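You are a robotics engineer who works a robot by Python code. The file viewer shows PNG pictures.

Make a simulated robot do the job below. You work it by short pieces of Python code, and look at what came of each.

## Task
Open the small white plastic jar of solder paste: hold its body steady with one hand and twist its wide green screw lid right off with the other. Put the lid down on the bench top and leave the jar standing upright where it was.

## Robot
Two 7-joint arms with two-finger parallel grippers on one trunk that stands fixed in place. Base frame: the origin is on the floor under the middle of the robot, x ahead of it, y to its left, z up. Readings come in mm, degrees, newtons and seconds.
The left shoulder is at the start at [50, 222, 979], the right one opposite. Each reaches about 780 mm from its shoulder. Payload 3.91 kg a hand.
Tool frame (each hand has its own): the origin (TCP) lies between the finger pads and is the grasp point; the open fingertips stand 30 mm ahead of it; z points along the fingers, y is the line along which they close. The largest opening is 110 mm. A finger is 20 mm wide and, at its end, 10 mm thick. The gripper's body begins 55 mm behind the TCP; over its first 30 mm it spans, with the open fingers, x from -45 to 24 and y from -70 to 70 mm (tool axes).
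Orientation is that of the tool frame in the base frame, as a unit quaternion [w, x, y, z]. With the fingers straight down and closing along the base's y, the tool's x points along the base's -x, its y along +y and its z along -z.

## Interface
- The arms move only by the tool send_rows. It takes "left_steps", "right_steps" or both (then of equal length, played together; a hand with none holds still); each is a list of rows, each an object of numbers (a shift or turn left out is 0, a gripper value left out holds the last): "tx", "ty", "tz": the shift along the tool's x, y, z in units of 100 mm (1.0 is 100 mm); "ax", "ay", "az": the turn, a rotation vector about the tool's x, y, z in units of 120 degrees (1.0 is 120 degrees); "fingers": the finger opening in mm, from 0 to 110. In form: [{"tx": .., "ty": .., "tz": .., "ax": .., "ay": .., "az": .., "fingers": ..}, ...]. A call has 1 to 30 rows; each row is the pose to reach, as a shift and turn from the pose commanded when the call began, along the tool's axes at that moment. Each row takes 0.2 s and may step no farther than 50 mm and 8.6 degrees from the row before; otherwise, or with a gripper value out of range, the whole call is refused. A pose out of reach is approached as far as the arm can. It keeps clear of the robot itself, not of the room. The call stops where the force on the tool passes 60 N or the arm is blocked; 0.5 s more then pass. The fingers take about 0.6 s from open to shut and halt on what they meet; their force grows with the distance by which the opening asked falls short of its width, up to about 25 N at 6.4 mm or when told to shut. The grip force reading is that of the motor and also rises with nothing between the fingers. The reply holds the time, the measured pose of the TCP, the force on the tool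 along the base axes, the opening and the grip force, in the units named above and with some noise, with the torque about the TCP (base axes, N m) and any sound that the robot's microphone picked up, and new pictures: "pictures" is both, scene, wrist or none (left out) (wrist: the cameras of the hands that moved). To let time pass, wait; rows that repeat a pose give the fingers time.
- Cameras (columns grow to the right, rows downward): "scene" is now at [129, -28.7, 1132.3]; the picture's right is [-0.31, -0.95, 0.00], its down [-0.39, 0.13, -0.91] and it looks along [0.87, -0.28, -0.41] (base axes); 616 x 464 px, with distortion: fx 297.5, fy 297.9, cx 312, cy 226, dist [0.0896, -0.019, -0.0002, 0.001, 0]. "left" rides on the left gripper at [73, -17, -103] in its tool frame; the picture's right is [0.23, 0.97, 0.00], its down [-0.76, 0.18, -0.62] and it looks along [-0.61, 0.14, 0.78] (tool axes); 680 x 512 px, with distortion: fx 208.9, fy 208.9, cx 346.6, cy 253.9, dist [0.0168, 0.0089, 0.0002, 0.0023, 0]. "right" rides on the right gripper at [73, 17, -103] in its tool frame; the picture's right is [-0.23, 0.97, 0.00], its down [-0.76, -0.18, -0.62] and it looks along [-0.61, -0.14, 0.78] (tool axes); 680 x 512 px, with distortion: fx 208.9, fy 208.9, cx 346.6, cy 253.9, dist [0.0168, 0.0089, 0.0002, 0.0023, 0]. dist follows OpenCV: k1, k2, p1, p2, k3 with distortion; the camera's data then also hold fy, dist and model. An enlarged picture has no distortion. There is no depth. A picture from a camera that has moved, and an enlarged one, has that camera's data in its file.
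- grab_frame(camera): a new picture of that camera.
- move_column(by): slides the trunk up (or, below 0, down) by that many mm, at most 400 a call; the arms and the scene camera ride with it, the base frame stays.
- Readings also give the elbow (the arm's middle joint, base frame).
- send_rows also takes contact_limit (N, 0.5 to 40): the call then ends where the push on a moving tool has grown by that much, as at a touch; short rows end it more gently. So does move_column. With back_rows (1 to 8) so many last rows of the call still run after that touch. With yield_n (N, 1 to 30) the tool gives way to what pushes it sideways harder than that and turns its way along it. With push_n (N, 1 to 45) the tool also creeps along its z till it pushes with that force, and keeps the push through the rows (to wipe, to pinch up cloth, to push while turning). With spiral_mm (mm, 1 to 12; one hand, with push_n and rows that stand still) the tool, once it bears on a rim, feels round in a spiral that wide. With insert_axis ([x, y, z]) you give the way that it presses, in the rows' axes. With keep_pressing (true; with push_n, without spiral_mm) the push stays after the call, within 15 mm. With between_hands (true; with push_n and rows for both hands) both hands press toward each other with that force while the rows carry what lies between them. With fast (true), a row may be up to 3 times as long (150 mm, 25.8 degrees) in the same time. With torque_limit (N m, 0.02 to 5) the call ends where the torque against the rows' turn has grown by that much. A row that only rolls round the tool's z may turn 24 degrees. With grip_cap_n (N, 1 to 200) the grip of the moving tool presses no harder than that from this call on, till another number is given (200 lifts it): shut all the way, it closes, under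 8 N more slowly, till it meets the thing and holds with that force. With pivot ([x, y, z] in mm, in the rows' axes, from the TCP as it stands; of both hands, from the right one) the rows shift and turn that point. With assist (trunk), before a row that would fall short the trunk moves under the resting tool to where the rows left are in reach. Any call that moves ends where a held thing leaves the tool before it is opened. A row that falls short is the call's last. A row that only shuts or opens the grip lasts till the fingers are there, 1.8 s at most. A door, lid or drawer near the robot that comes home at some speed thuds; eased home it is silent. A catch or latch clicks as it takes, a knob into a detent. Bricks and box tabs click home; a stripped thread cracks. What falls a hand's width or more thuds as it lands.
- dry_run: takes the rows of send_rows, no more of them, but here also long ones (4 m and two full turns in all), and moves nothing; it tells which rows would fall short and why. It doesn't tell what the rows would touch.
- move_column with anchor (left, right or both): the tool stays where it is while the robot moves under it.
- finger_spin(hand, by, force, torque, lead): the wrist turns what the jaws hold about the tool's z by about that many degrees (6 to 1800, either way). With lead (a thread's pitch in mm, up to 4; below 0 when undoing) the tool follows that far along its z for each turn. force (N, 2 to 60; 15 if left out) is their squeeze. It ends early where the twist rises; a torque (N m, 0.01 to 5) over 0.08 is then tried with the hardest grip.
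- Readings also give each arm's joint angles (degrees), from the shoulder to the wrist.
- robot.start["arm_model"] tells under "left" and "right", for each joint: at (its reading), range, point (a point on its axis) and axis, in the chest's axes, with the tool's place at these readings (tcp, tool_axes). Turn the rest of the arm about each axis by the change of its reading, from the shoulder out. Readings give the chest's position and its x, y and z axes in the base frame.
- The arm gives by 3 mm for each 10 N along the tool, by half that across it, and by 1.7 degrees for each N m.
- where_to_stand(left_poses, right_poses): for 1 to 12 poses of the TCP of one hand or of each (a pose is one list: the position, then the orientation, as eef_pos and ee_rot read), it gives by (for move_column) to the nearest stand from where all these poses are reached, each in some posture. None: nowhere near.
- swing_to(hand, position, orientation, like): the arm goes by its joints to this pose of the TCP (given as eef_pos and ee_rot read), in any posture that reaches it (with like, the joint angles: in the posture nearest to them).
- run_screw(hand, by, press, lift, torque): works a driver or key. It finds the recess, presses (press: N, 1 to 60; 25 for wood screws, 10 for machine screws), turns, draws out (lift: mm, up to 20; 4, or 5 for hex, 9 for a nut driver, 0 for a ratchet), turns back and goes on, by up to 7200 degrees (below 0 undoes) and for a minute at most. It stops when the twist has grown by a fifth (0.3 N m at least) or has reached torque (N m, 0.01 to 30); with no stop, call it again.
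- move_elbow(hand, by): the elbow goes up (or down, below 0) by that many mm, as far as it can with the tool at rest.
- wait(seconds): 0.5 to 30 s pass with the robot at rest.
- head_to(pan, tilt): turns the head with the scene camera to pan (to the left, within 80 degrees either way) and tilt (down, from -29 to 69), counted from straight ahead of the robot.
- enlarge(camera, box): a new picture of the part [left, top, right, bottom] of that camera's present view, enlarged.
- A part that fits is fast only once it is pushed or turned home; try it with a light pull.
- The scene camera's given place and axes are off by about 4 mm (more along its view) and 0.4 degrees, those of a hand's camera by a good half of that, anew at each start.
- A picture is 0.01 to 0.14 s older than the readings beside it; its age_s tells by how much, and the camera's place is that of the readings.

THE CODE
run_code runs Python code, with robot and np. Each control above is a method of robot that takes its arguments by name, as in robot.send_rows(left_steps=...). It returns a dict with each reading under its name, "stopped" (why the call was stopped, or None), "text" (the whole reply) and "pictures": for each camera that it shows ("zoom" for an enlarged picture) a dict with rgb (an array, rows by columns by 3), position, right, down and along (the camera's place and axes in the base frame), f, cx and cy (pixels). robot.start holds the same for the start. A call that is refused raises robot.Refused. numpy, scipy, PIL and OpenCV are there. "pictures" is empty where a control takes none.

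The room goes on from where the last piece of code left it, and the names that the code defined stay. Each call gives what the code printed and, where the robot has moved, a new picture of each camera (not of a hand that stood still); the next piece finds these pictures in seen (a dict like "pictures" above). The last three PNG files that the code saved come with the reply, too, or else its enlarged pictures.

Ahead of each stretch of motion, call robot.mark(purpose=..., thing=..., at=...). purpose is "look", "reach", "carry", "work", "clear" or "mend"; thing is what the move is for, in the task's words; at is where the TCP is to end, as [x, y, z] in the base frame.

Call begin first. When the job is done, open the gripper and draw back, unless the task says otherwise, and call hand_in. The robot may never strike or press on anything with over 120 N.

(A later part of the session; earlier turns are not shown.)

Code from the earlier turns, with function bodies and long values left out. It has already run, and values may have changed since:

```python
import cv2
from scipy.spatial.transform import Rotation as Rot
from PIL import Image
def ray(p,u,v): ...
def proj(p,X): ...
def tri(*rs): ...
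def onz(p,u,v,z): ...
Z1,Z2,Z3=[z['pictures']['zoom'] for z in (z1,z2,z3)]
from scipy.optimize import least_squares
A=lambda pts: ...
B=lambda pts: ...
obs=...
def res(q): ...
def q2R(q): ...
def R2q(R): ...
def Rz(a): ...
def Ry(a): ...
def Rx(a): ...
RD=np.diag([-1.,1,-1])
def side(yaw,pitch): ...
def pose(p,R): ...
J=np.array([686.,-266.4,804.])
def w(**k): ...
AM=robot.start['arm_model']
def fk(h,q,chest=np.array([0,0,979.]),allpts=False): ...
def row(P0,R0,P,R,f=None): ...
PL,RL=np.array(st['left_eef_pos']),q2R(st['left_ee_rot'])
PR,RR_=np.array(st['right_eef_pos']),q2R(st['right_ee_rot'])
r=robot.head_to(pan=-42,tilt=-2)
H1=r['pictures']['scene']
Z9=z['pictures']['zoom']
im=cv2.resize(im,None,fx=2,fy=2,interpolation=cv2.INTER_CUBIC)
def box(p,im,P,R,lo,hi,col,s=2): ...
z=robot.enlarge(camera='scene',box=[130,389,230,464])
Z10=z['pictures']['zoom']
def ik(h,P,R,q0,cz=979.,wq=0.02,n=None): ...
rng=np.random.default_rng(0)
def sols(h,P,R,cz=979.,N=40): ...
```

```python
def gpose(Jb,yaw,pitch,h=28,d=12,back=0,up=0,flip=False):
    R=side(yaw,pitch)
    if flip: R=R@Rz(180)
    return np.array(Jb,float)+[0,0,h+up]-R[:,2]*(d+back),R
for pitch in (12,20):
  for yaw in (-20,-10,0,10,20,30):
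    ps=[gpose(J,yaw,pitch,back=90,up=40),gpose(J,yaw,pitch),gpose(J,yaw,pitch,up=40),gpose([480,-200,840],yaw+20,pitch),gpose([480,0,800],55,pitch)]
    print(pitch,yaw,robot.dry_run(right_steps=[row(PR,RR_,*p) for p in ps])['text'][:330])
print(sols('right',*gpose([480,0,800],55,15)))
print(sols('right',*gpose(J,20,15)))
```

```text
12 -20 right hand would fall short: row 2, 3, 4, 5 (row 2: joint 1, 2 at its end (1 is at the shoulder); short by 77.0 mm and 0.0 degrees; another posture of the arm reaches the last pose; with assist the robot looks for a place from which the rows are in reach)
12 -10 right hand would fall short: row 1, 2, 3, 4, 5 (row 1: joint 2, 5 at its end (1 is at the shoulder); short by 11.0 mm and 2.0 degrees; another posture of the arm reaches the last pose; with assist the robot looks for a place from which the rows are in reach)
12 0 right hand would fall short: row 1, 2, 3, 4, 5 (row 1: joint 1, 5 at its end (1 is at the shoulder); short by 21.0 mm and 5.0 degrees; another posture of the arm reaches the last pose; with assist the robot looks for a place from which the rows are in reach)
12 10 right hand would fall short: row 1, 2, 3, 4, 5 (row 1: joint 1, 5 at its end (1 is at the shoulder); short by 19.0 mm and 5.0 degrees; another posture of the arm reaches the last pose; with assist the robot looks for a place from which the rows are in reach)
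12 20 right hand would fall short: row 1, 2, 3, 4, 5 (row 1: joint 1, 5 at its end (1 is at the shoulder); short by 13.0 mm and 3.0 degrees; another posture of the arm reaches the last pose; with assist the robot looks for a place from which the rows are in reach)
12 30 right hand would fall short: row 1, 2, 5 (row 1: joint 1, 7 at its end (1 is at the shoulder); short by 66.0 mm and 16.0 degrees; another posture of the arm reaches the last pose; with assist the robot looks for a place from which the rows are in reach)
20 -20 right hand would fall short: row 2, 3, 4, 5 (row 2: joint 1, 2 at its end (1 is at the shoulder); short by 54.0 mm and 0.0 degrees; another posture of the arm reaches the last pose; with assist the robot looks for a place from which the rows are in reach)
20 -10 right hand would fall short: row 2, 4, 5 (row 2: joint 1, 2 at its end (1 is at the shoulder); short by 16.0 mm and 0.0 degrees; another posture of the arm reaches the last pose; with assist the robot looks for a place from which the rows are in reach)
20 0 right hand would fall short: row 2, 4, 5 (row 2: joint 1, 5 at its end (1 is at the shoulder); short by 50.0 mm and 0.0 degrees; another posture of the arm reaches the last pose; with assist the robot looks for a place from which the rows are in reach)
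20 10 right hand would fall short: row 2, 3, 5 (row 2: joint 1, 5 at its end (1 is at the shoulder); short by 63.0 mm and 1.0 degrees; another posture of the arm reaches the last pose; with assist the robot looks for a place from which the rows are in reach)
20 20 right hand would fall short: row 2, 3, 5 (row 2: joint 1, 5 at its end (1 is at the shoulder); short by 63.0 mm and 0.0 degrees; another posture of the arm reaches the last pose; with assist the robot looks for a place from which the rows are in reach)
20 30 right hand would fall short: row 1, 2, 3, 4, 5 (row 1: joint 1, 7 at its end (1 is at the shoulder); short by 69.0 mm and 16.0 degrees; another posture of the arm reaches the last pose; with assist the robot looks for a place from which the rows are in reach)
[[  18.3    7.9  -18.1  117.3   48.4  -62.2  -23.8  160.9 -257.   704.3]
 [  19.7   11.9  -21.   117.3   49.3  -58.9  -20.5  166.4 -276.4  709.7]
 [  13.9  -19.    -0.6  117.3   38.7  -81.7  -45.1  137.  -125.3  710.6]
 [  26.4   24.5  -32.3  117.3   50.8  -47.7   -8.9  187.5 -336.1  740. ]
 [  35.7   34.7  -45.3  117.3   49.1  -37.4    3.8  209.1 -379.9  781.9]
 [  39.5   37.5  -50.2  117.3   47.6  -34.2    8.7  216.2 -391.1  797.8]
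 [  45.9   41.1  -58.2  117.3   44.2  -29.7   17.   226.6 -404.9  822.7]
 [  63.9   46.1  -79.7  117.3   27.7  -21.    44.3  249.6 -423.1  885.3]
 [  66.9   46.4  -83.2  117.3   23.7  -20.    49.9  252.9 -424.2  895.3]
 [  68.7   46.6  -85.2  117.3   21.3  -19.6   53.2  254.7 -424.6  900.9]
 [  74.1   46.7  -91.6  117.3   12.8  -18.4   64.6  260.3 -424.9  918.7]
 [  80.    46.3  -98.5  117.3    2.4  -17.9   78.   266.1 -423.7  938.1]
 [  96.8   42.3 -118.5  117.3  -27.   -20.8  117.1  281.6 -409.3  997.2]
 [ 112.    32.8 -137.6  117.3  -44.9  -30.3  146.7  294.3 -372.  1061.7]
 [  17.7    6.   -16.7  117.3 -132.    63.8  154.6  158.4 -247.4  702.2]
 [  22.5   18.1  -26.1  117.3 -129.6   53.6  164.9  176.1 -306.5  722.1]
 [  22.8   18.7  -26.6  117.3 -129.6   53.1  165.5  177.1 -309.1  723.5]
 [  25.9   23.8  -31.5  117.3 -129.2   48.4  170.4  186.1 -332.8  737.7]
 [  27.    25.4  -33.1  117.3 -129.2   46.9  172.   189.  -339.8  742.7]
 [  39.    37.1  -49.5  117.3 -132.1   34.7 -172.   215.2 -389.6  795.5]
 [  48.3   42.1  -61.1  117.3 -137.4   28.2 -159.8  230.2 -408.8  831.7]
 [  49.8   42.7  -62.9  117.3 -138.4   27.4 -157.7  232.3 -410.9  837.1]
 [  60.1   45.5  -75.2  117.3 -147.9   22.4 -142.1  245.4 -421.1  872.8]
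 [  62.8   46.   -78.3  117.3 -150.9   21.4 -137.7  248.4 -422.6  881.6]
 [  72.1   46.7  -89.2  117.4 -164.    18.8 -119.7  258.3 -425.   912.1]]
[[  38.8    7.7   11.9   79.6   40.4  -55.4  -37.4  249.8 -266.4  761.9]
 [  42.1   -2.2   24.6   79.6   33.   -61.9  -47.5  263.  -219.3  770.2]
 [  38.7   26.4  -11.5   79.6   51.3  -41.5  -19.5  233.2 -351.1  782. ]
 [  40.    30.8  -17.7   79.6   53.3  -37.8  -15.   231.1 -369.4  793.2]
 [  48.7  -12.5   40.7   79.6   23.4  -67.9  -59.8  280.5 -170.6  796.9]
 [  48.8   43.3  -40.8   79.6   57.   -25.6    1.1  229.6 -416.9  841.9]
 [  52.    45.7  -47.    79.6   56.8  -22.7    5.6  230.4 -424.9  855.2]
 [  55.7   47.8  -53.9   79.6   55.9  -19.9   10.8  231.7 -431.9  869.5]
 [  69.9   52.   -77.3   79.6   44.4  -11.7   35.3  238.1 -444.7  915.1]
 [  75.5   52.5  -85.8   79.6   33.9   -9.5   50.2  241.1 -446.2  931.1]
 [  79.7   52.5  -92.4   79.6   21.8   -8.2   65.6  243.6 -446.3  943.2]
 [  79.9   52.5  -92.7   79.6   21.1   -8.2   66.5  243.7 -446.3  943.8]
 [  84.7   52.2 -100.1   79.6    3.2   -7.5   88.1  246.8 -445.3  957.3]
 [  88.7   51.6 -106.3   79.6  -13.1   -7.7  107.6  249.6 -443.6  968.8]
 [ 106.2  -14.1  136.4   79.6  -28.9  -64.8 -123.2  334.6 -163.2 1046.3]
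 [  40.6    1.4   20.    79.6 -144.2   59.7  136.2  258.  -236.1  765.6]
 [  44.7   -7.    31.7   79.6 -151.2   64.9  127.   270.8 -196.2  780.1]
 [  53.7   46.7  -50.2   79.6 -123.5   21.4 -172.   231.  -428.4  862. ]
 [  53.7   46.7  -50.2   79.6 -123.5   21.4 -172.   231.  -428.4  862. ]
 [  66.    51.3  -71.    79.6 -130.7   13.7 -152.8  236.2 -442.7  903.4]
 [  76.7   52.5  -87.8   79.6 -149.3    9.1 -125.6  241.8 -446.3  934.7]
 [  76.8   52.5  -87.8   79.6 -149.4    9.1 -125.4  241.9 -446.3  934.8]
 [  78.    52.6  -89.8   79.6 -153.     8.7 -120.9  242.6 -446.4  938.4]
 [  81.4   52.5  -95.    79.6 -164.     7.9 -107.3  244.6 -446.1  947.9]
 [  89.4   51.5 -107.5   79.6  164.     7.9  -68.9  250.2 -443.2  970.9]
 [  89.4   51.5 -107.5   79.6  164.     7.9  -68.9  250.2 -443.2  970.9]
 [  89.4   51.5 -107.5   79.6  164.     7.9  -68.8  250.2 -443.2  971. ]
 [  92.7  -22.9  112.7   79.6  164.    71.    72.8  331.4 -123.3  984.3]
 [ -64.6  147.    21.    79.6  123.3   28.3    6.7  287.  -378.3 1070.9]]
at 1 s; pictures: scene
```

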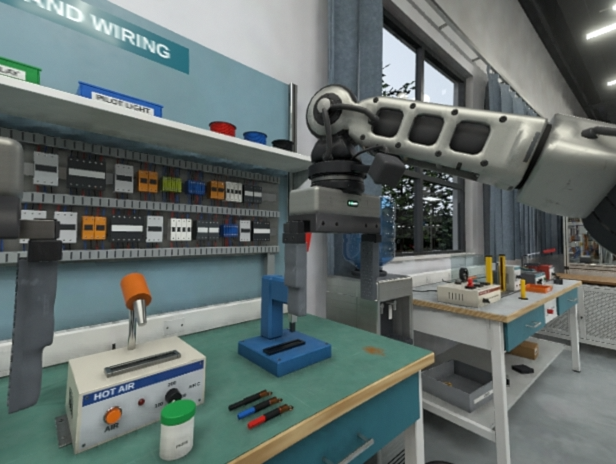

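```python
YAW,PIT=15,15
Ppre,Rpre=gpose(J,YAW,PIT,back=110,up=25)
print(Ppre)
S=sols('right',Ppre,Rpre,N=50);print(S)
q0=np.array(AM['right']['at'])
for s_ in S:
    pts=np.array([fk('right',q0+(s_[:7]-q0)*t)[0] for t in np.linspace(0,1,21)])
    u=(Ppre-PR)/np.linalg.norm(Ppre-PR)
    dev=np.linalg.norm(np.cross(pts-PR,u),axis=1)
    print(s_[:7],'dev',dev.max().round(),'len',np.linalg.norm(np.diff(pts,axis=0),axis=1).sum().round(),pts.min(0),pts.max(0))
```

```text
[ 572.2 -296.9  888.6]
[[  27.    14.1   13.9  110.1   37.   -68.7  -18.4  197.8 -299.4  731.6]
 [  24.8   41.6   -5.7  110.1   43.4  -50.     6.8  161.9 -418.5  784.2]
 [  49.1  -23.    49.2  110.1   13.9  -88.7  -59.1  270.2 -119.8  805.8]
 [  34.2   61.   -28.1  110.1   40.6  -35.8   29.5  150.2 -478.   862.8]
 [  39.1   64.6  -35.6  110.1   38.6  -33.1   35.5  149.6 -486.2  882.1]
 [  47.3   68.4  -46.8  110.1   35.3  -29.9   43.3  149.8 -493.6  905.7]
 [  50.6   69.4  -51.   110.1   34.   -29.    46.   150.  -495.4  913.1]
 [  56.1   70.8  -57.9  110.1   31.9  -27.7   50.2  150.6 -497.7  924.4]
 [  79.5   73.2  -85.8  110.1   22.8  -24.1   66.1  153.7 -501.3  961.4]
 [  82.7   73.2  -89.5  110.1   21.5  -23.8   68.3  154.2 -501.4  966. ]
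 [  84.1   73.2  -91.   110.1   20.9  -23.6   69.2  154.5 -501.4  967.8]
 [ 100.    72.4 -109.7  110.1   13.1  -22.2   81.3  157.7 -500.1  991.1]
 [ -66.   110.1   53.2  110.1    3.5  -21.4   95.4  162.  -496.2 1015.8]
 [ -65.5  110.2   52.6  110.1    3.   -21.4   96.   162.2 -496.  1016.9]
 [ -65.1  110.3   52.1  110.1    2.7  -21.4   96.5  162.4 -495.8 1017.7]
 [ -61.9  111.3   48.   110.1   -0.2  -21.3  100.7  163.8 -494.1 1024.7]
 [ 121.1   67.7 -135.8  110.1   -3.2  -21.4  105.   165.4 -492.2 1031.8]
 [ 127.3   64.6 -144.5  110.1  -10.6  -21.9  116.   169.7 -486.1 1049.8]
 [ -51.4  116.2   33.7  110.1  -12.4  -22.1  118.6  170.8 -484.4 1054.2]
 [  28.3    9.5   17.1  110.1 -144.8   71.7  157.3  205.5 -277.1  730.4]
 [  25.6   20.4    9.6  110.1 -140.8   64.6  167.3  187.9 -329.2  737.1]
 [  24.8   25.7    6.   110.1 -139.3   61.1  172.   180.3 -353.2  744.8]
 [  25.    42.9   -6.7  110.1 -136.6   49.2 -172.   160.8 -423.   788.2]
 [  25.    42.9   -6.7  110.1 -136.6   49.2 -172.   160.8 -423.   788.2]
 [  30.3   56.7  -21.4  110.2 -137.9   39.1 -156.5  151.6 -467.   842.2]
 [  31.1   57.7  -22.8  110.2 -138.2   38.4 -155.1  151.2 -469.8  846.9]
 [  35.5   62.1  -30.2  110.2 -140.    35.  -148.7  149.9 -480.7  868.6]
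 [  49.3   69.1  -49.4  110.2 -145.5   29.4 -135.   149.9 -494.7  910.3]
 [  54.6   70.5  -56.1  110.2 -147.5   28.1 -130.9  150.4 -497.1  921.5]
 [  67.9   72.5  -72.1  110.2 -152.6   25.7 -121.6  152.  -500.4  944.4]
 [  75.1   73.   -80.5  110.2 -155.4   24.7 -116.8  153.  -501.1  955. ]
 [  87.9   73.2  -95.5  110.2 -160.8   23.3 -108.1  155.1 -501.3  973.3]
 [  94.5   72.8 -103.2  110.2 -164.    22.7 -103.2  156.4 -500.8  982.8]
 [ 117.2  -23.   130.8  110.1  151.7   79.8   57.   304.9 -119.8 1095.3]
 [ 117.2  -23.   130.8  110.1  151.7   79.8   57.   304.9 -119.8 1095.3]
 [ 117.2  -23.   130.8  110.1  151.7   79.8   57.   304.9 -119.8 1095.3]
 [ 129.1   -9.9  147.   110.1  143.8   70.2   41.4  289.7 -181.8 1152. ]
 [ 129.1   -9.9  147.   110.1  143.8   70.2   41.4  289.7 -181.8 1152. ]
 [ 129.1   -9.9  147.   110.1  143.8   70.2   41.4  289.7 -181.8 1152. ]
 [ 129.1   -9.9  147.   110.1  143.8   70.2   41.4  289.7 -181.8 1152. ]]
[ 27.   14.1  13.9 110.1  37.  -68.7 -18.4] dev 234.0 len 720.0 [ 357.7 -534.1  888.6] [ 575.4 -296.9 1196.4]
[ 24.8  41.6  -5.7 110.1  43.4 -50.    6.8] dev 172.0 len 560.0 [ 357.7 -453.4  888.6] [ 576.3 -296.9 1160.4]
[ 49.1 -23.   49.2 110.1  13.9 -88.7 -59.1] dev 357.0 len 1106.0 [ 341.9 -678.6  879.9] [ 572.2 -296.9 1277.1]
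[ 34.2  61.  -28.1 110.1  40.6 -35.8  29.5] dev 133.0 len 461.0 [ 357.7 -408.1  888.6] [ 574.9 -296.9 1128.7]
[ 39.1  64.6 -35.6 110.1  38.6 -33.1  35.5] dev 126.0 len 443.0 [ 357.7 -403.1  888.6] [ 574.2 -296.9 1122.9]
[ 47.3  68.4 -46.8 110.1  35.3 -29.9  43.3] dev 119.0 len 423.0 [ 357.7 -400.6  888.6] [ 573.3 -296.9 1122.9]
[ 50.6  69.4 -51.  110.1  34.  -29.   46. ] dev 117.0 len 418.0 [ 357.7 -400.7  888.6] [ 573.  -296.9 1122.9]
[ 56.1  70.8 -57.9 110.1  31.9 -27.7  50.2] dev 114.0 len 412.0 [ 357.7 -401.9  888.6] [ 572.5 -296.9 1122.9]
[ 79.5  73.2 -85.8 110.1  22.8 -24.1  66.1] dev 112.0 len 410.0 [ 357.7 -415.4  888.6] [ 572.2 -296.9 1122.9]
[ 82.7  73.2 -89.5 110.1  21.5 -23.8  68.3] dev 112.0 len 412.0 [ 357.7 -417.8  888.6] [ 572.2 -296.9 1122.9]
[ 84.1  73.2 -91.  110.1  20.9 -23.6  69.2] dev 113.0 len 413.0 [ 357.7 -418.9  888.6] [ 572.2 -296.9 1122.9]
[ 100.    72.4 -109.7  110.1   13.1  -22.2   81.3] dev 119.0 len 428.0 [ 357.7 -432.6  888.6] [ 572.2 -296.9 1122.9]
[-66.  110.1  53.2 110.1   3.5 -21.4  95.4] dev 125.0 len 425.0 [ 357.7 -323.9  888.6] [ 574.8 -188.4 1122.9]
[-65.5 110.2  52.6 110.1   3.  -21.4  96. ] dev 124.0 len 423.0 [ 357.7 -323.9  888.6] [ 574.8 -189.4 1122.9]
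[-65.1 110.3  52.1 110.1   2.7 -21.4  96.5] dev 123.0 len 422.0 [ 357.7 -323.9  888.6] [ 574.7 -190.1 1122.9]
[-61.9 111.3  48.  110.1  -0.2 -21.3 100.7] dev 116.0 len 413.0 [ 357.7 -323.9  888.6] [ 574.4 -196.5 1122.9]
[ 121.1   67.7 -135.8  110.1   -3.2  -21.4  105. ] dev 141.0 len 465.0 [ 357.7 -454.6  888.6] [ 572.2 -295.  1122.9]
[ 127.3   64.6 -144.5  110.1  -10.6  -21.9  116. ] dev 152.0 len 489.0 [ 357.7 -461.8  888.6] [ 572.2 -288.7 1122.9]
[-51.4 116.2  33.7 110.1 -12.4 -22.1 118.6] dev 89.0 len 383.0 [ 357.7 -323.9  888.6] [ 573.6 -221.2 1122.9]
[  28.3    9.5   17.1  110.1 -144.8   71.7  157.3] dev 210.0 len 589.0 [ 357.7 -501.3  853.1] [ 572.2 -296.9 1122.9]
[  25.6   20.4    9.6  110.1 -140.8   64.6  167.3] dev 206.0 len 581.0 [ 357.7 -498.3  853.2] [ 572.2 -296.9 1122.9]
[  24.8   25.7    6.   110.1 -139.3   61.1  172. ] dev 205.0 len 578.0 [ 357.7 -497.8  854.5] [ 572.2 -296.9 1122.9]
[  25.    42.9   -6.7  110.1 -136.6   49.2 -172. ] dev 205.0 len 573.0 [ 357.7 -502.3  862.3] [ 572.2 -296.9 1122.9]
[  25.    42.9   -6.7  110.1 -136.6   49.2 -172. ] dev 205.0 len 573.0 [ 357.7 -502.3  862.3] [ 572.2 -296.9 1122.9]
[  30.3   56.7  -21.4  110.2 -137.9   39.1 -156.5] dev 216.0 len 586.0 [ 357.7 -516.4  870.9] [ 572.2 -296.9 1122.9]
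[  31.1   57.7  -22.8  110.2 -138.2   38.4 -155.1] dev 217.0 len 588.0 [ 357.7 -518.2  871.6] [ 572.2 -296.9 1122.9]
[  35.5   62.1  -30.2  110.2 -140.    35.  -148.7] dev 226.0 len 601.0 [ 357.7 -527.6  875. ] [ 572.2 -296.9 1122.9]
[  49.3   69.1  -49.4  110.2 -145.5   29.4 -135. ] dev 252.0 len 645.0 [ 357.7 -554.2  880.4] [ 572.2 -296.9 1122.9]
[  54.6   70.5  -56.1  110.2 -147.5   28.1 -130.9] dev 261.0 len 662.0 [ 357.7 -563.4  881.4] [ 572.2 -296.9 1122.9]
[  67.9   72.5  -72.1  110.2 -152.6   25.7 -121.6] dev 282.0 len 705.0 [ 357.7 -584.8  882.5] [ 572.2 -296.9 1122.9]
[  75.1   73.   -80.5  110.2 -155.4   24.7 -116.8] dev 293.0 len 728.0 [ 357.7 -595.2  882.5] [ 572.2 -296.9 1122.9]
[  87.9   73.2  -95.5  110.2 -160.8   23.3 -108.1] dev 313.0 len 769.0 [ 357.7 -612.2  881.8] [ 572.2 -296.9 1122.9]
[  94.5   72.8 -103.2  110.2 -164.    22.7 -103.2] dev 322.0 len 790.0 [ 357.7 -620.   880.6] [ 572.5 -296.9 1122.9]
[117.2 -23.  130.8 110.1 151.7  79.8  57. ] dev 573.0 len 1809.0 [-152.  -583.5  689.8] [ 572.2 -289.6 1261.1]
[117.2 -23.  130.8 110.1 151.7  79.8  57. ] dev 573.0 len 1809.0 [-152.  -583.5  689.8] [ 572.2 -289.6 1261.1]
[117.2 -23.  130.8 110.1 151.7  79.8  57. ] dev 573.0 len 1809.0 [-152.  -583.5  689.8] [ 572.2 -289.6 1261.1]
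[129.1  -9.9 147.  110.1 143.8  70.2  41.4] dev 607.0 len 1923.0 [-199.5 -552.4  659.9] [ 572.2 -277.7 1273. ]
[129.1  -9.9 147.  110.1 143.8  70.2  41.4] dev 607.0 len 1923.0 [-199.5 -552.4  659.9] [ 572.2 -277.7 1273. ]
[129.1  -9.9 147.  110.1 143.8  70.2  41.4] dev 607.0 len 1923.0 [-199.5 -552.4  659.9] [ 572.2 -277.7 1273. ]
[129.1  -9.9 147.  110.1 143.8  70.2  41.4] dev 607.0 len 1923.0 [-199.5 -552.4  659.9] [ 572.2 -277.7 1273. ]
at 1 s; pictures: none, as the robot has not moved
```

```python
Pg,Rg=gpose(J,YAW,PIT)
robot.mark(purpose='reach',thing='jar of solder paste',at=[float(v) for v in Pg])
r=robot.head_to(pan=-10,tilt=32)
r=robot.swing_to(hand='right',position=[float(v) for v in Ppre],orientation=R2q(Rpre),like=[47.3,68.4,-46.8,110.1,35.3,-29.9,43.3])
print(r['text']);last=r
```

```text
time_s: 7.2
left_eef_pos: [341.9, -5.6, 1116.3]
left_ee_rot: [0.0, 0.0, 1.0, 0.0]
left_wrist_force: [-0.1, -0.2, -0.8]
left_moment: [0.02, -0.04, 0.02]
left_finger_gap: 110.1
left_grasp_force: 0.1
left_joint angles: [129.8, 7.5, -77.2, 73.3, -53.7, 115.0, -101.2]
left_elbow: [275.6, 240.6, 1173.5]
right_eef_pos: [572.0, -296.3, 888.9]
right_ee_rot: [0.604, -0.104, 0.786, 0.08]
right_wrist_force: [-0.2, -0.7, 1.0]
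right_moment: [0.02, 0.01, 0.01]
right_finger_gap: 109.6
right_grasp_force: 0.0
right_joint angles: [47.2, 68.3, -46.7, 110.1, 35.1, -29.9, 43.4]
right_elbow: [149.9, -493.5, 903.8]
trunk travel left (down, up): [-221.0, 262.0]
chest position: [-1.1, 0.5, 979.6]
chest axes: [[1.0, 0.0, -0.0001], [0.0, 1.0, 0.0], [0.0001, 0.0, 1.0]]
head pan, tilt: [-10.0, 32.1]
at 7 s; pictures: scene, right
```

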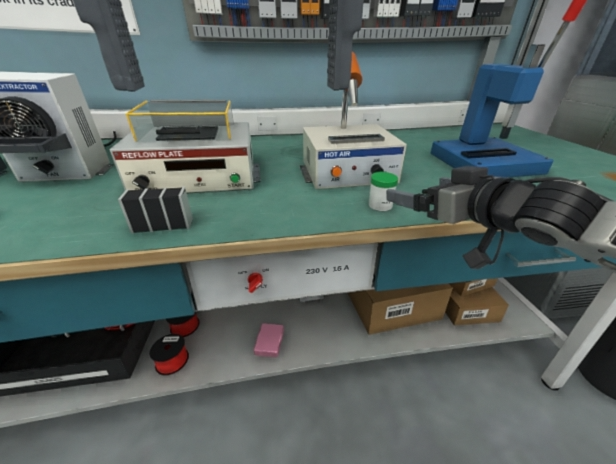

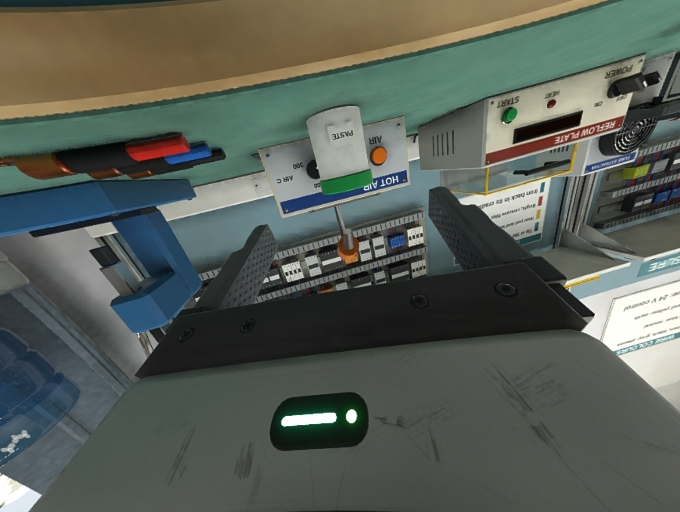

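```python
W1=seen['right'];SC1=seen['scene']
Za=robot.enlarge(camera='right',box=[260,90,420,210])['pictures']['zoom']
Zb=robot.enlarge(camera='scene',box=[340,150,520,285])['pictures']['zoom']
def circ(c,R_,r,n=72):
    a=np.linspace(0,2*np.pi,n);return np.array(c)+np.stack([r*np.cos(a),r*np.sin(a),0*a],1)@R_.T
def drawjar(p,Jb,Rj=np.eye(3),s=2,name='a.png',extra=None):
    im=cv2.resize(p['rgb'],None,fx=s,fy=s,interpolation=cv2.INTER_CUBIC)
    for h,r in [(0,25.1),(55.2,27.9),(67.6,27.9)]:
        for u,v in (proj(p,circ(Jb+Rj[:,2]*h,Rj,r))+.5)*s-.5: cv2.circle(im,(int(round(u)),int(round(v))),1,(255,0,0),-1)
    if extra: extra(im)
    Image.fromarray(im).save(name)
drawjar(Za,J);drawjar(Zb,J,name='b.png')
for u,v in [(100,115),(300,78),(500,26)]: print(onz(W1,u,v,804))
print(W1['position'])
```

```text
[ 585.  -388.2  804. ]
[ 582.1 -298.8  804. ]
[ 575.3 -199.4  804. ]
[ 454.4 -310.8  845.6]
at 7 s; pictures: a.png, b.png
```

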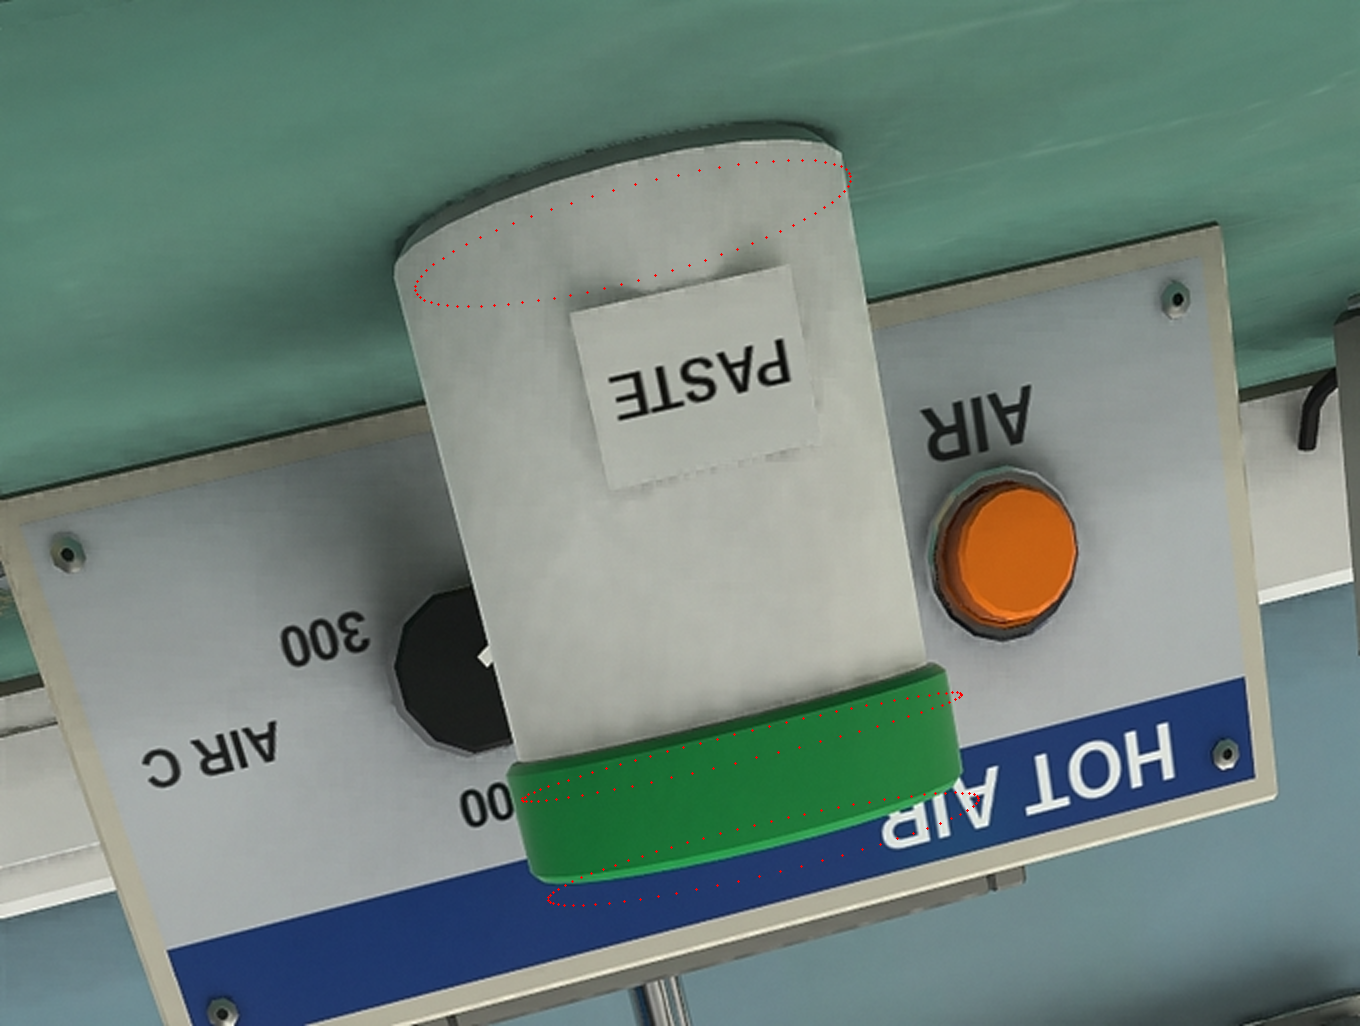

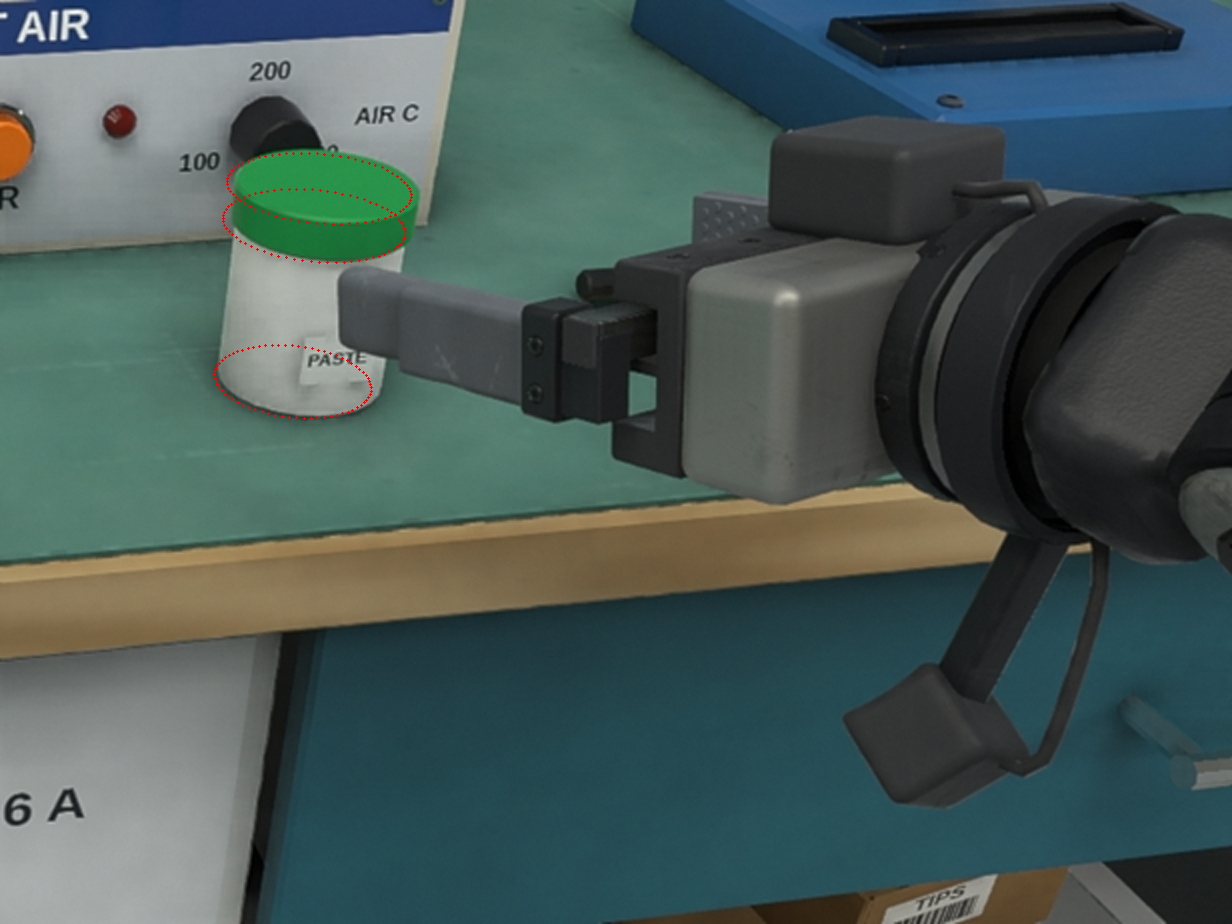

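```python
def corr(p,c):
    M=np.stack([p['right'],p['down'],p['along']],1);q=dict(p)
    q['position']=p['position']+M@c[:3];M2=M@Rot.from_rotvec(c[3:6],degrees=True).as_matrix()
    q['right'],q['down'],q['along']=M2.T;return q
H=lambda pts:[((u+.5)/2-.5,(v+.5)/2-.5) for u,v in pts]
lab={'Z1':A([(387,732),(628,700),(621,862),(382,897)]),'Z2':B([(497,280),(246,323),(216,203),(461,162)]),'Za':H([(821,441),(609,491),(571,313),(790,265)]),'Z10':[(281,324),(366,291),(365,351),(280,386)]}
cam={'Z1':0,'Z3':0,'Z5':0,'Z9':0,'Z10':0,'Zb':0,'Z2':1,'Z4':1,'Za':1,'Z6':2}
feats=[[(k,v[i]) for k,v in lab.items()] for i in range(4)]
feats+=[[('Z4',a),('Z5',b),('Z6',c)] for a,b,c in [((169,237),(485,259),(133,150)),((204,312),(413,209),(187,253)),((235,381),(346,165),(238,346))]]
feats+=[[('Za',H([(67,553)])[0]),('Z10',(420,81))],[('Za',H([(1177,300)])[0]),('Z3',(127,309))],[('Za',H([(1227,754)])[0]),('Z3',(123,243))]]
G=globals()
X0=[tri(*[ray(G[k],*uv) for k,uv in f])[0] for f in feats]
obs2=[('Z1' if p is Z1 else 'Z2',k,pts) for p,k,pts in obs]+[('Za','bot',H([(400,256),(480,207),(600,166),(720,142),(800,139),(840,152)])),('Za','lt',H([(560,883),(650,875),(750,856),(850,828),(940,792)]))]
sil=[('Za',0,H([(402,300),(505,730),(848,185),(922,640)])),('Za',1,H([(517,820),(955,725)]))]
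def cdist(p,c,Rj,r,pts):
    uv=proj(p,circ(c,Rj,r,721));out=[]
    for pt in pts:
        d=np.linalg.norm(uv[:-1]-pt,axis=1);i=d.argmin();t=uv[i+1]-uv[i];t/=np.linalg.norm(t)
        e=np.array(pt)-uv[i];out.append(t[0]*e[1]-t[1]*e[0])
    return np.array(out)
def res(q):
    C=q[:18].reshape(3,6);x,y,zb,rb,zl,zt,rl=q[18:25];X=q[25:].reshape(-1,3)
    P={k:corr(G[k],C[i]) for k,i in cam.items()}
    r=list(C[0]/[2.5,2.5,4,.25,.25,.25])+list(C[1]/[1.5,1.5,2,.15,.15,.15])+list(C[2]/[1.5,1.5,2,.15,.15,.15])
    for f,Xi in zip(feats,X):
        for k,uv in f: r+=list((proj(P[k],Xi)[0]-uv)/P[k]['f']/0.0015)
    for k,n,pts in obs2:
        z,R={'bot':(zb,rb),'lb':(zl,rl),'lt':(zt,rl)}[n]
        r+=list(cdist(P[k],[x,y,z],np.eye(3),R,pts)/P[k]['f']/0.002)
    for k,i,pts in sil:
        for uv in pts:
            o,d=ray(P[k],*uv);n=np.cross(d,[0,0,1]);n/=np.linalg.norm(n)
            r.append((abs(n@(np.array([x,y,0])-o))-(rb,rl)[i])/0.4)
    return r
s=least_squares(res,np.r_[np.zeros(18),686,-267,802,25.2,857,869,28,np.ravel(X0)],diff_step=None,x_scale=1.0,max_nfev=30)
np.set_printoptions(precision=2)
CC=s.x[:18].reshape(3,6);print(CC);print(s.x[18:25]);print(s.x[25:].reshape(-1,3));print(np.abs(s.fun).max(),np.std(s.fun))
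for z in (798,800,802):
    print(z,[onz(corr(W1,CC[1]),u,v,z)[:2] for u,v in [(100,115),(300,78)]],[onz(corr(Zb,CC[0]),u,v,z)[:2] for u,v in H([(0,566),(600,511)])],[onz(corr(Z2,CC[1]),u,v,z)[:2] for u,v in [(0,97),(400,26)]])
```

```text
[[ 0.22  0.6   8.34  0.12 -0.07 -0.26]
 [ 0.55  0.51  3.04 -0.12 -0.16  0.06]
 [ 0.05 -2.17 -0.14  0.19 -0.    0.2 ]]
[ 689.28 -267.46  804.01   25.88  858.66  871.     27.94]
[[ 663.53 -255.63  832.26]
 [ 663.64 -278.85  832.12]
 [ 663.27 -278.69  815.73]
 [ 663.16 -255.59  815.97]
 [ 649.93 -488.22  804.02]
 [ 689.21 -487.63  804.83]
 [ 729.74 -488.05  804.1 ]
 [ 801.25 -349.9   812.19]
 [ 798.91 -151.67  813.7 ]
 [ 799.62 -151.43  891.58]]
2.0850453844821875 0.4646689088828996
798 [array([ 611.61, -402.18]), array([ 609.07, -296.07])] [array([ 605.84, -147.41]), array([ 605.46, -329.61])] [array([ 604.79, -371.9 ]), array([ 606.17, -224.78])]
800 [array([ 605.34, -398.45]), array([ 602.9 , -296.63])] [array([ 602.88, -146.58]), array([ 602.5 , -327.64])] [array([ 603.29, -371.6 ]), array([ 604.68, -225.17])]
802 [array([ 599.07, -394.72]), array([ 596.74, -297.2 ])] [array([ 599.92, -145.76]), array([ 599.55, -325.67])] [array([ 601.8 , -371.29]), array([ 603.18, -225.55])]
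at 7 s; pictures: none, as the robot has not moved
```

```python
from scipy.spatial.transform import Slerp
from scipy.interpolate import PchipInterpolator
J=np.array([688.5,-267.8,802.])
CMD={'right':(Ppre.copy(),Rpre.copy()),'left':(PL.copy(),RL.copy())}
def ease(n):
    t=np.arange(1,n+1)/n;return 0.35*t+0.65*(t*t*(3-2*t))
def path(h,way,n,ts=None):
    Ps=np.array([CMD[h][0]]+[w_[0] for w_ in way]);Rs=[CMD[h][1]]+[w_[1] for w_ in way]
    if ts is None:
        L=np.r_[0,np.cumsum(np.linalg.norm(np.diff(Ps,axis=0),axis=1)+1e-3)];ts=L/L[-1]
    e=np.clip(ease(n),0,1)
    return list(zip(PchipInterpolator(ts,Ps)(e),Slerp(ts,Rot.from_matrix(Rs))(e).as_matrix()))
def rows(h,ps,f=None):
    fs=f if isinstance(f,(list,np.ndarray)) else [f]*len(ps)
    return [row(*CMD[h],P,R,fi) for (P,R),fi in zip(ps,fs)]
def brief(r):
    print('t',r['time_s'],'stopped',r['stopped'])
    for h in ('left','right'):
        print(h,*[np.array(r[h+'_'+k]) for k in ('eef_pos','ee_rot','wrist_force','moment','finger_gap','grasp_force','joint angles')])
    for l in r['text'].split('\n'):
        if not l.startswith(('left_','right_','time_s','chest axes','head','trunk')): print('  ',l)
def go(left=None,right=None,fl=None,fr=None,**k):
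    global last
    a={}
    if left: a['left_steps']=rows('left',left,fl)
    if right: a['right_steps']=rows('right',right,fr)
    r=robot.send_rows(**a,**k);last=r
    for h,ps in (('left',left),('right',right)):
        if ps: CMD[h]=(np.array(ps[-1][0]),ps[-1][1]) if not r['stopped'] else (np.array(r[h+'_eef_pos']),q2R(r[h+'_ee_rot']))
    brief(r);return r
HG,DG=28,13
Pg,Rg=gpose(J,YAW,PIT,h=HG,d=DG)
ps=path('right',[gpose(J,YAW,PIT,h=HG,d=DG,back=45,up=5),(Pg,Rg)],9)
print(robot.dry_run(right_steps=rows('right',ps))['text'])
robot.mark(purpose='reach',thing='jar of solder paste',at=[float(v) for v in Pg])
r=go(right=ps,fr=list(np.linspace(105,78,9)))
Zc=robot.enlarge(camera='scene',box=[340,150,480,255])['pictures']['zoom']
```

```text
every row is in reach
t 9.4 stopped None
left [ 341.9   -5.6 1116.4] [0. 0. 1. 0.] [-0.5  0.7 -0.3] [-0.01 -0.02 -0.03] 110.1 0.0 [ 129.8    7.4  -77.2   73.2  -53.7  115.1 -101.2]
right [ 676.6 -271.1  832.9] [ 0.6  -0.1   0.79  0.08] [0.2 0.5 0.1] [ 0.   -0.01  0.02] 78.0 0.0 [ 55.6  47.2 -54.9  81.6  36.8 -22.4  30.7]
   right joints allow a turn about the tool's z of: [230.0, -330.0]
   chest position: [-1.1, 0.5, 979.6]
at 9 s; pictures: scene, right, 064_zoom.png
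```

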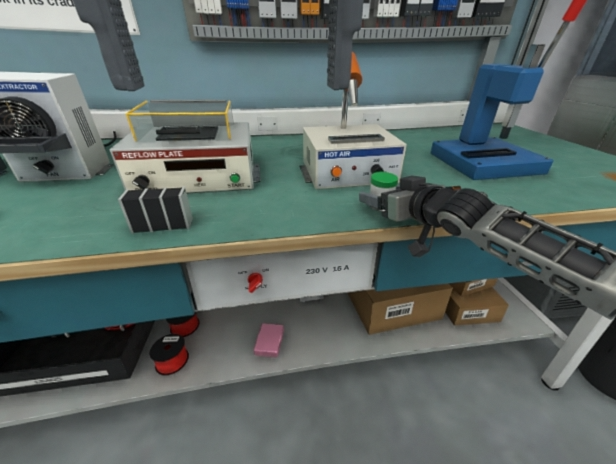

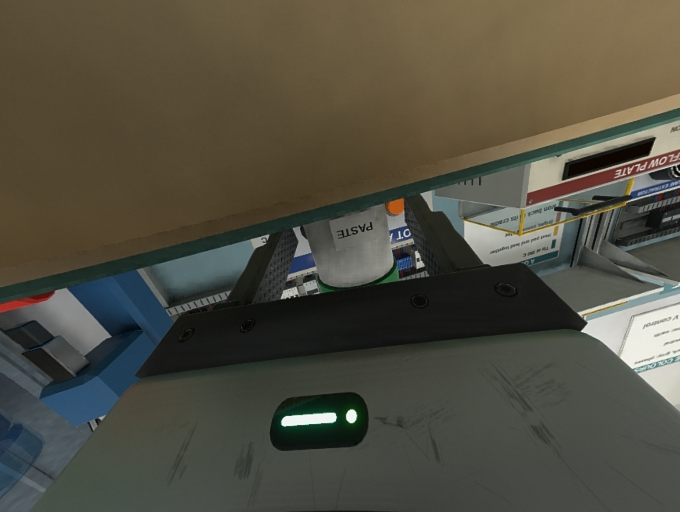

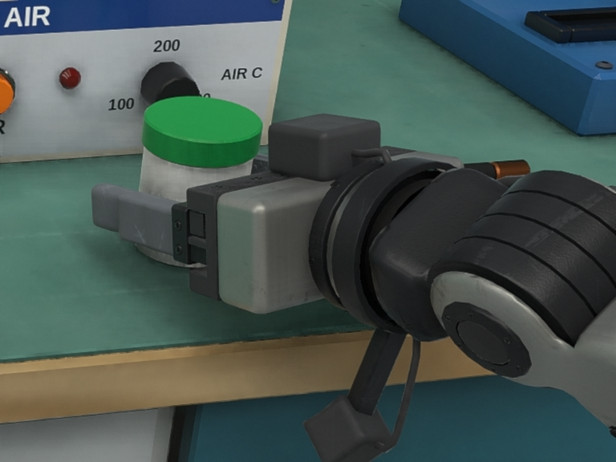

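```python
Zd=robot.enlarge(camera='right',box=[250,170,470,335])['pictures']['zoom']
pc=corr(Zd,CC[1])
P_,R_=np.array(last['right_eef_pos']),q2R(last['right_ee_rot'])
def ex(im):
    box(pc,im,P_,R_,[-10,39,-45],[10,49,30],(0,255,0));box(pc,im,P_,R_,[-10,-49,-45],[10,-39,30],(0,255,0))
drawjar(pc,J+[0,0,1.5],extra=ex)
for Hb,hy in [([490,0,810],45),([490,0,780],45),([520,20,815],45),([470,-30,800],45)]:
  for ly in (-20,-40,-60):
    Hb=np.array(Hb,float)
    pr=[gpose(J,YAW,PIT,h=HG,d=DG,up=30,back=5),gpose([570,-230,835],25,PIT,h=HG,d=DG),gpose(Hb,hy,PIT,h=HG,d=DG)]
    pl=[(Hb+[0,0,150],Rz(ly)@RD),(Hb+[0,0,88],Rz(ly)@RD)]+[(Hb+[0,0,88],Rz(ly+a)@RD) for a in (100,200,280,300,320)]
    print(Hb,ly,robot.dry_run(right_steps=rows('right',pr))['text'][:150],'|',robot.dry_run(left_steps=rows('left',pl))['text'][:200])
    print('   ',ik('left',*pl[1],np.array(last['left_joint angles'])))
```

```text
[490.   0. 810.] -20 every row is in reach | left hand would fall short: row 5, 6, 7 (row 5: joint 7 at its end (1 is at the shoulder); short by 0.0 mm and 44.0 degrees; another posture of the arm reaches the last pose; with assist the robot loo
    (array([ 105.67,    7.81,  -92.83,   69.17,  -75.23,   94.88, -138.4 ]), np.float64(0.006811395558205304))
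[490.   0. 810.] -40 every row is in reach | left hand would fall short: row 5, 6, 7 (row 5: joint 7 at its end (1 is at the shoulder); short by 0.0 mm and 64.0 degrees; another posture of the arm reaches the last pose; with assist the robot loo
    (array([ 105.01,    7.83,  -91.76,   69.16,  -76.17,   95.54, -158.24]), np.float64(0.010029482880247263))
[490.   0. 810.] -60 every row is in reach | left hand would fall short: row 1, 2, 5, 6, 7 (row 1: joint 7 at its end (1 is at the shoulder); short by 16.0 mm and 5.0 degrees; another posture of the arm reaches the last pose; with assist the rob
    (array([  95.7 ,    8.11,  -76.98,   72.73,  -89.94,  104.07, -172.  ]), np.float64(11.41872651834442))
[490.   0. 780.] -20 every row is in reach | left hand would fall short: row 5, 6, 7 (row 5: joint 7 at its end (1 is at the shoulder); short by 2.0 mm and 44.0 degrees; another posture of the arm reaches the last pose; with assist the robot loo
    (array([ 103.11,    8.46,  -94.58,   71.28,  -76.88,   91.71, -137.5 ]), np.float64(0.006714721465262063))
[490.   0. 780.] -40 every row is in reach | left hand would fall short: row 5, 6, 7 (row 5: joint 7 at its end (1 is at the shoulder); short by 0.0 mm and 63.0 degrees; another posture of the arm reaches the last pose; with assist the robot loo
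    (array([ 102.5 ,    8.5 ,  -93.62,   71.28,  -77.73,   92.32, -157.37]), np.float64(0.00971708967451693))
[490.   0. 780.] -60 every row is in reach | left hand would fall short: row 1, 2, 5, 6, 7 (row 1: joint 7 at its end (1 is at the shoulder); short by 15.0 mm and 4.0 degrees; another posture of the arm reaches the last pose; with assist the rob
    (array([  94.19,    9.03,  -80.75,   74.31,  -89.94,  100.02, -172.  ]), np.float64(9.932563587764427))
[520.  20. 815.] -20 every row is in reach | left hand would fall short: row 5, 6, 7 (row 5: joint 7 at its end (1 is at the shoulder); short by 0.0 mm and 52.0 degrees; another posture of the arm reaches the last pose; with assist the robot loo
    (array([ 105.62,    7.36,  -93.65,   61.29,  -75.61,   96.01, -145.81]), np.float64(0.009424796616337307))
[520.  20. 815.] -40 every row is in reach | left hand would fall short: row 5, 6, 7 (row 5: joint 7 at its end (1 is at the shoulder); short by 1.0 mm and 72.0 degrees; another posture of the arm reaches the last pose; with assist the robot loo
    (array([ 105.1 ,    7.39,  -92.71,   61.29,  -76.47,   96.52, -165.69]), np.float64(0.013038358234916527))
[520.  20. 815.] -60 every row is in reach | left hand would fall short: row 1, 2, 3, 5, 6, 7 (row 1: joint 7 at its end (1 is at the shoulder); short by 38.0 mm and 10.0 degrees; another posture of the arm reaches the last pose; with assist the
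    (array([  97.63,   10.37,  -79.58,   71.06,  -89.98,  101.38, -172.  ]), np.float64(27.900494616455852))
[470. -30. 800.] -20 every row is in reach | left hand would fall short: row 5, 6, 7 (row 5: joint 7 at its end (1 is at the shoulder); short by 0.0 mm and 39.0 degrees; another posture of the arm reaches the last pose; with assist the robot loo
    (array([ 105.24,    4.54,  -92.99,   71.06,  -75.05,   93.28, -133.45]), np.float64(0.006056916680227647))
[470. -30. 800.] -40 every row is in reach | left hand would fall short: row 5, 6, 7 (row 5: joint 7 at its end (1 is at the shoulder); short by 0.0 mm and 60.0 degrees; another posture of the arm reaches the last pose; with assist the robot loo
    (array([ 104.53,    4.57,  -91.91,   71.06,  -76.05,   93.99, -153.27]), np.float64(0.009079785178925307))
[470. -30. 800.] -60 every row is in reach | left hand would fall short: row 1, 5, 6, 7 (row 1: joint 7 at its end (1 is at the shoulder); short by 5.0 mm and 2.0 degrees; another posture of the arm reaches the last pose; with assist the robot l
    (array([  96.86,    4.06,  -80.31,   71.1 ,  -86.75,  101.79, -172.  ]), np.float64(0.17979119401494875))
at 9 s; pictures: scene, a.png
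```

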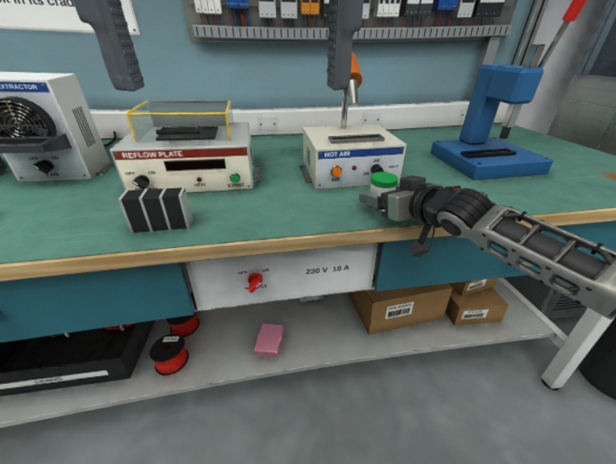

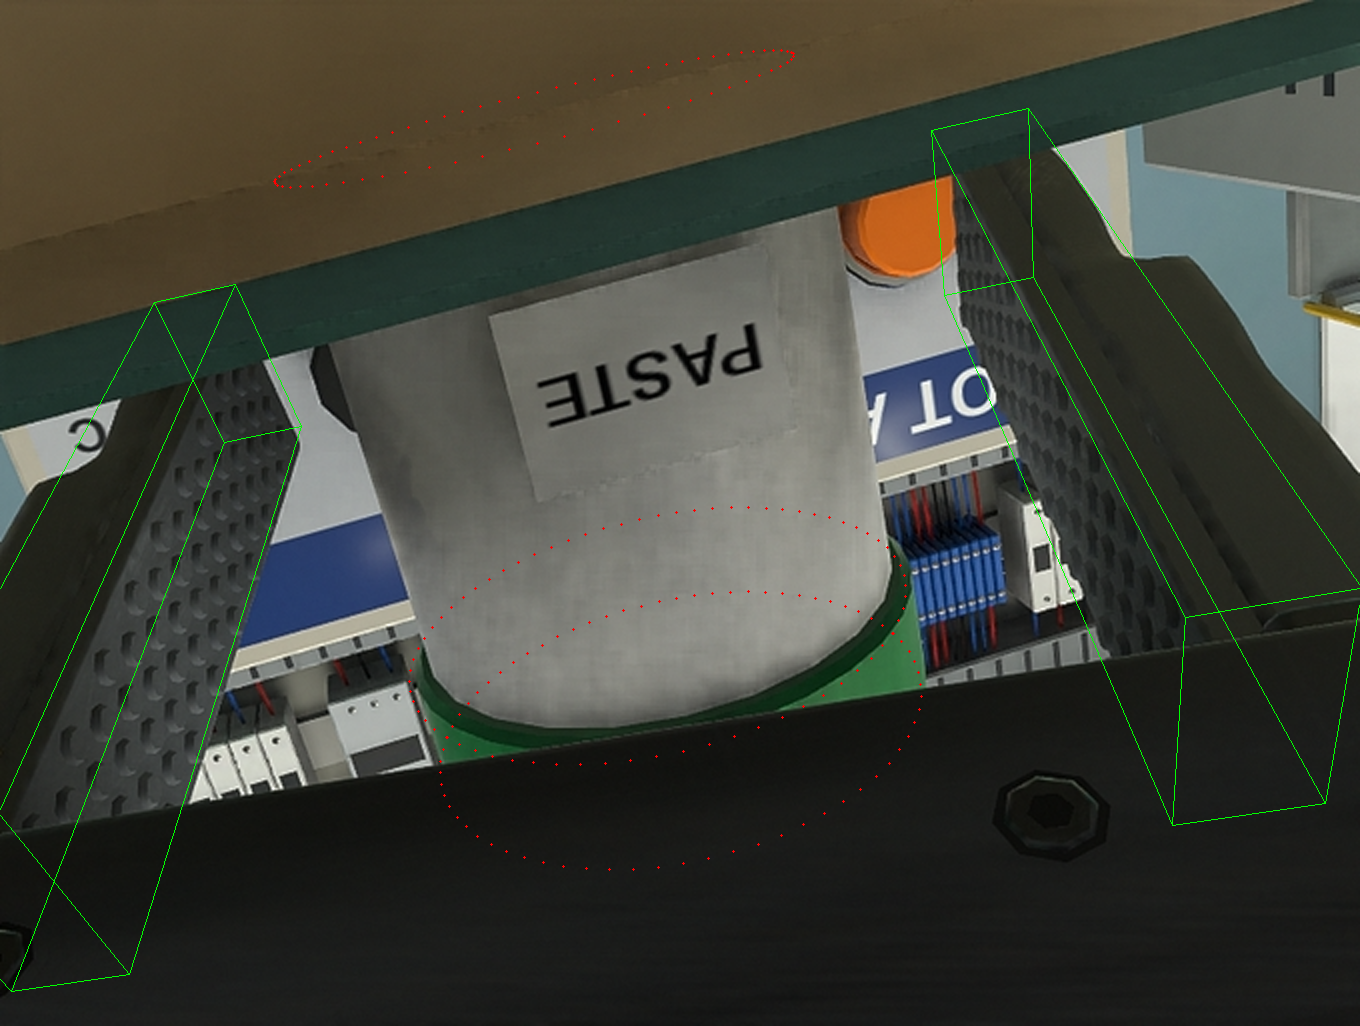

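```python
r=go(right=[CMD['right']],fr=0)
GRASP=dict(r)
assert 44<r['right_finger_gap']<54
HB=np.array([500.,0,812]);HY=50;LY=-40
Ph,Rh=gpose(HB,HY,PIT,h=HG,d=DG)
n=18
pr=path('right',[gpose(J,YAW,PIT,h=HG,d=DG,up=20,back=2),gpose([600,-200,838],24,PIT,h=HG,d=DG),(Ph,Rh)],n,ts=[0,.1,.42,1])
pl=path('left',[(HB+[-45,0,205],Rz(LY*.7)@RD),(HB+[0,0,128],Rz(LY)@RD)],n,ts=[0,.7,1])
d=robot.dry_run(right_steps=rows('right',pr),left_steps=rows('left',pl));print(d['text'])
if d['text'].startswith('every'):
    robot.mark(purpose='carry',thing='jar of solder paste',at=[float(v) for v in Ph])
    r=go(left=pl,right=pr,fl=list(np.linspace(108,72,n)))
```

```text
t 10.4 stopped None
left [ 341.9   -5.6 1116.4] [0. 0. 1. 0.] [-0.2 -0.4 -0.2] [ 0.01  0.02 -0.02] 110.1 0.1 [ 129.8    7.4  -77.2   73.2  -53.7  115.1 -101.2]
right [ 676.5 -271.   833.1] [ 0.6  -0.1   0.79  0.08] [ 0.1 -0.4  0.5] [0.03 0.04 0.04] 51.3 24.9 [ 55.6  47.3 -54.8  81.6  36.8 -22.4  30.7]
   right joints allow a turn about the tool's z of: [230.0, -330.0]
   chest position: [-1.1, 0.5, 979.6]
every row is in reach
t 14.6 stopped None
left [500.3  -0.4 938.2] [0.   0.34 0.94 0.  ] [ 0.8  0.3 -0.4] [ 0.01 -0.01  0.02] 71.0 0.2 [ 111.8    4.8  -96.    61.3  -69.    96.9 -163.3]
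right [491.7 -10.5 843.6] [ 0.55 -0.34  0.72  0.26] [ 0.4 -0.4 -2.4] [-0.04  0.01 -0.02] 51.3 24.8 [ 51.7  40.4 -62.4 116.3  34.2 -31.9  30.8]
   left joints allow a turn about the tool's z of: [10.0, -350.0]
   right joints allow a turn about the tool's z of: [200.0, -320.0]
   chest position: [0.1, -0.8, 977.8]
at 15 s; pictures: scene, right, left
```

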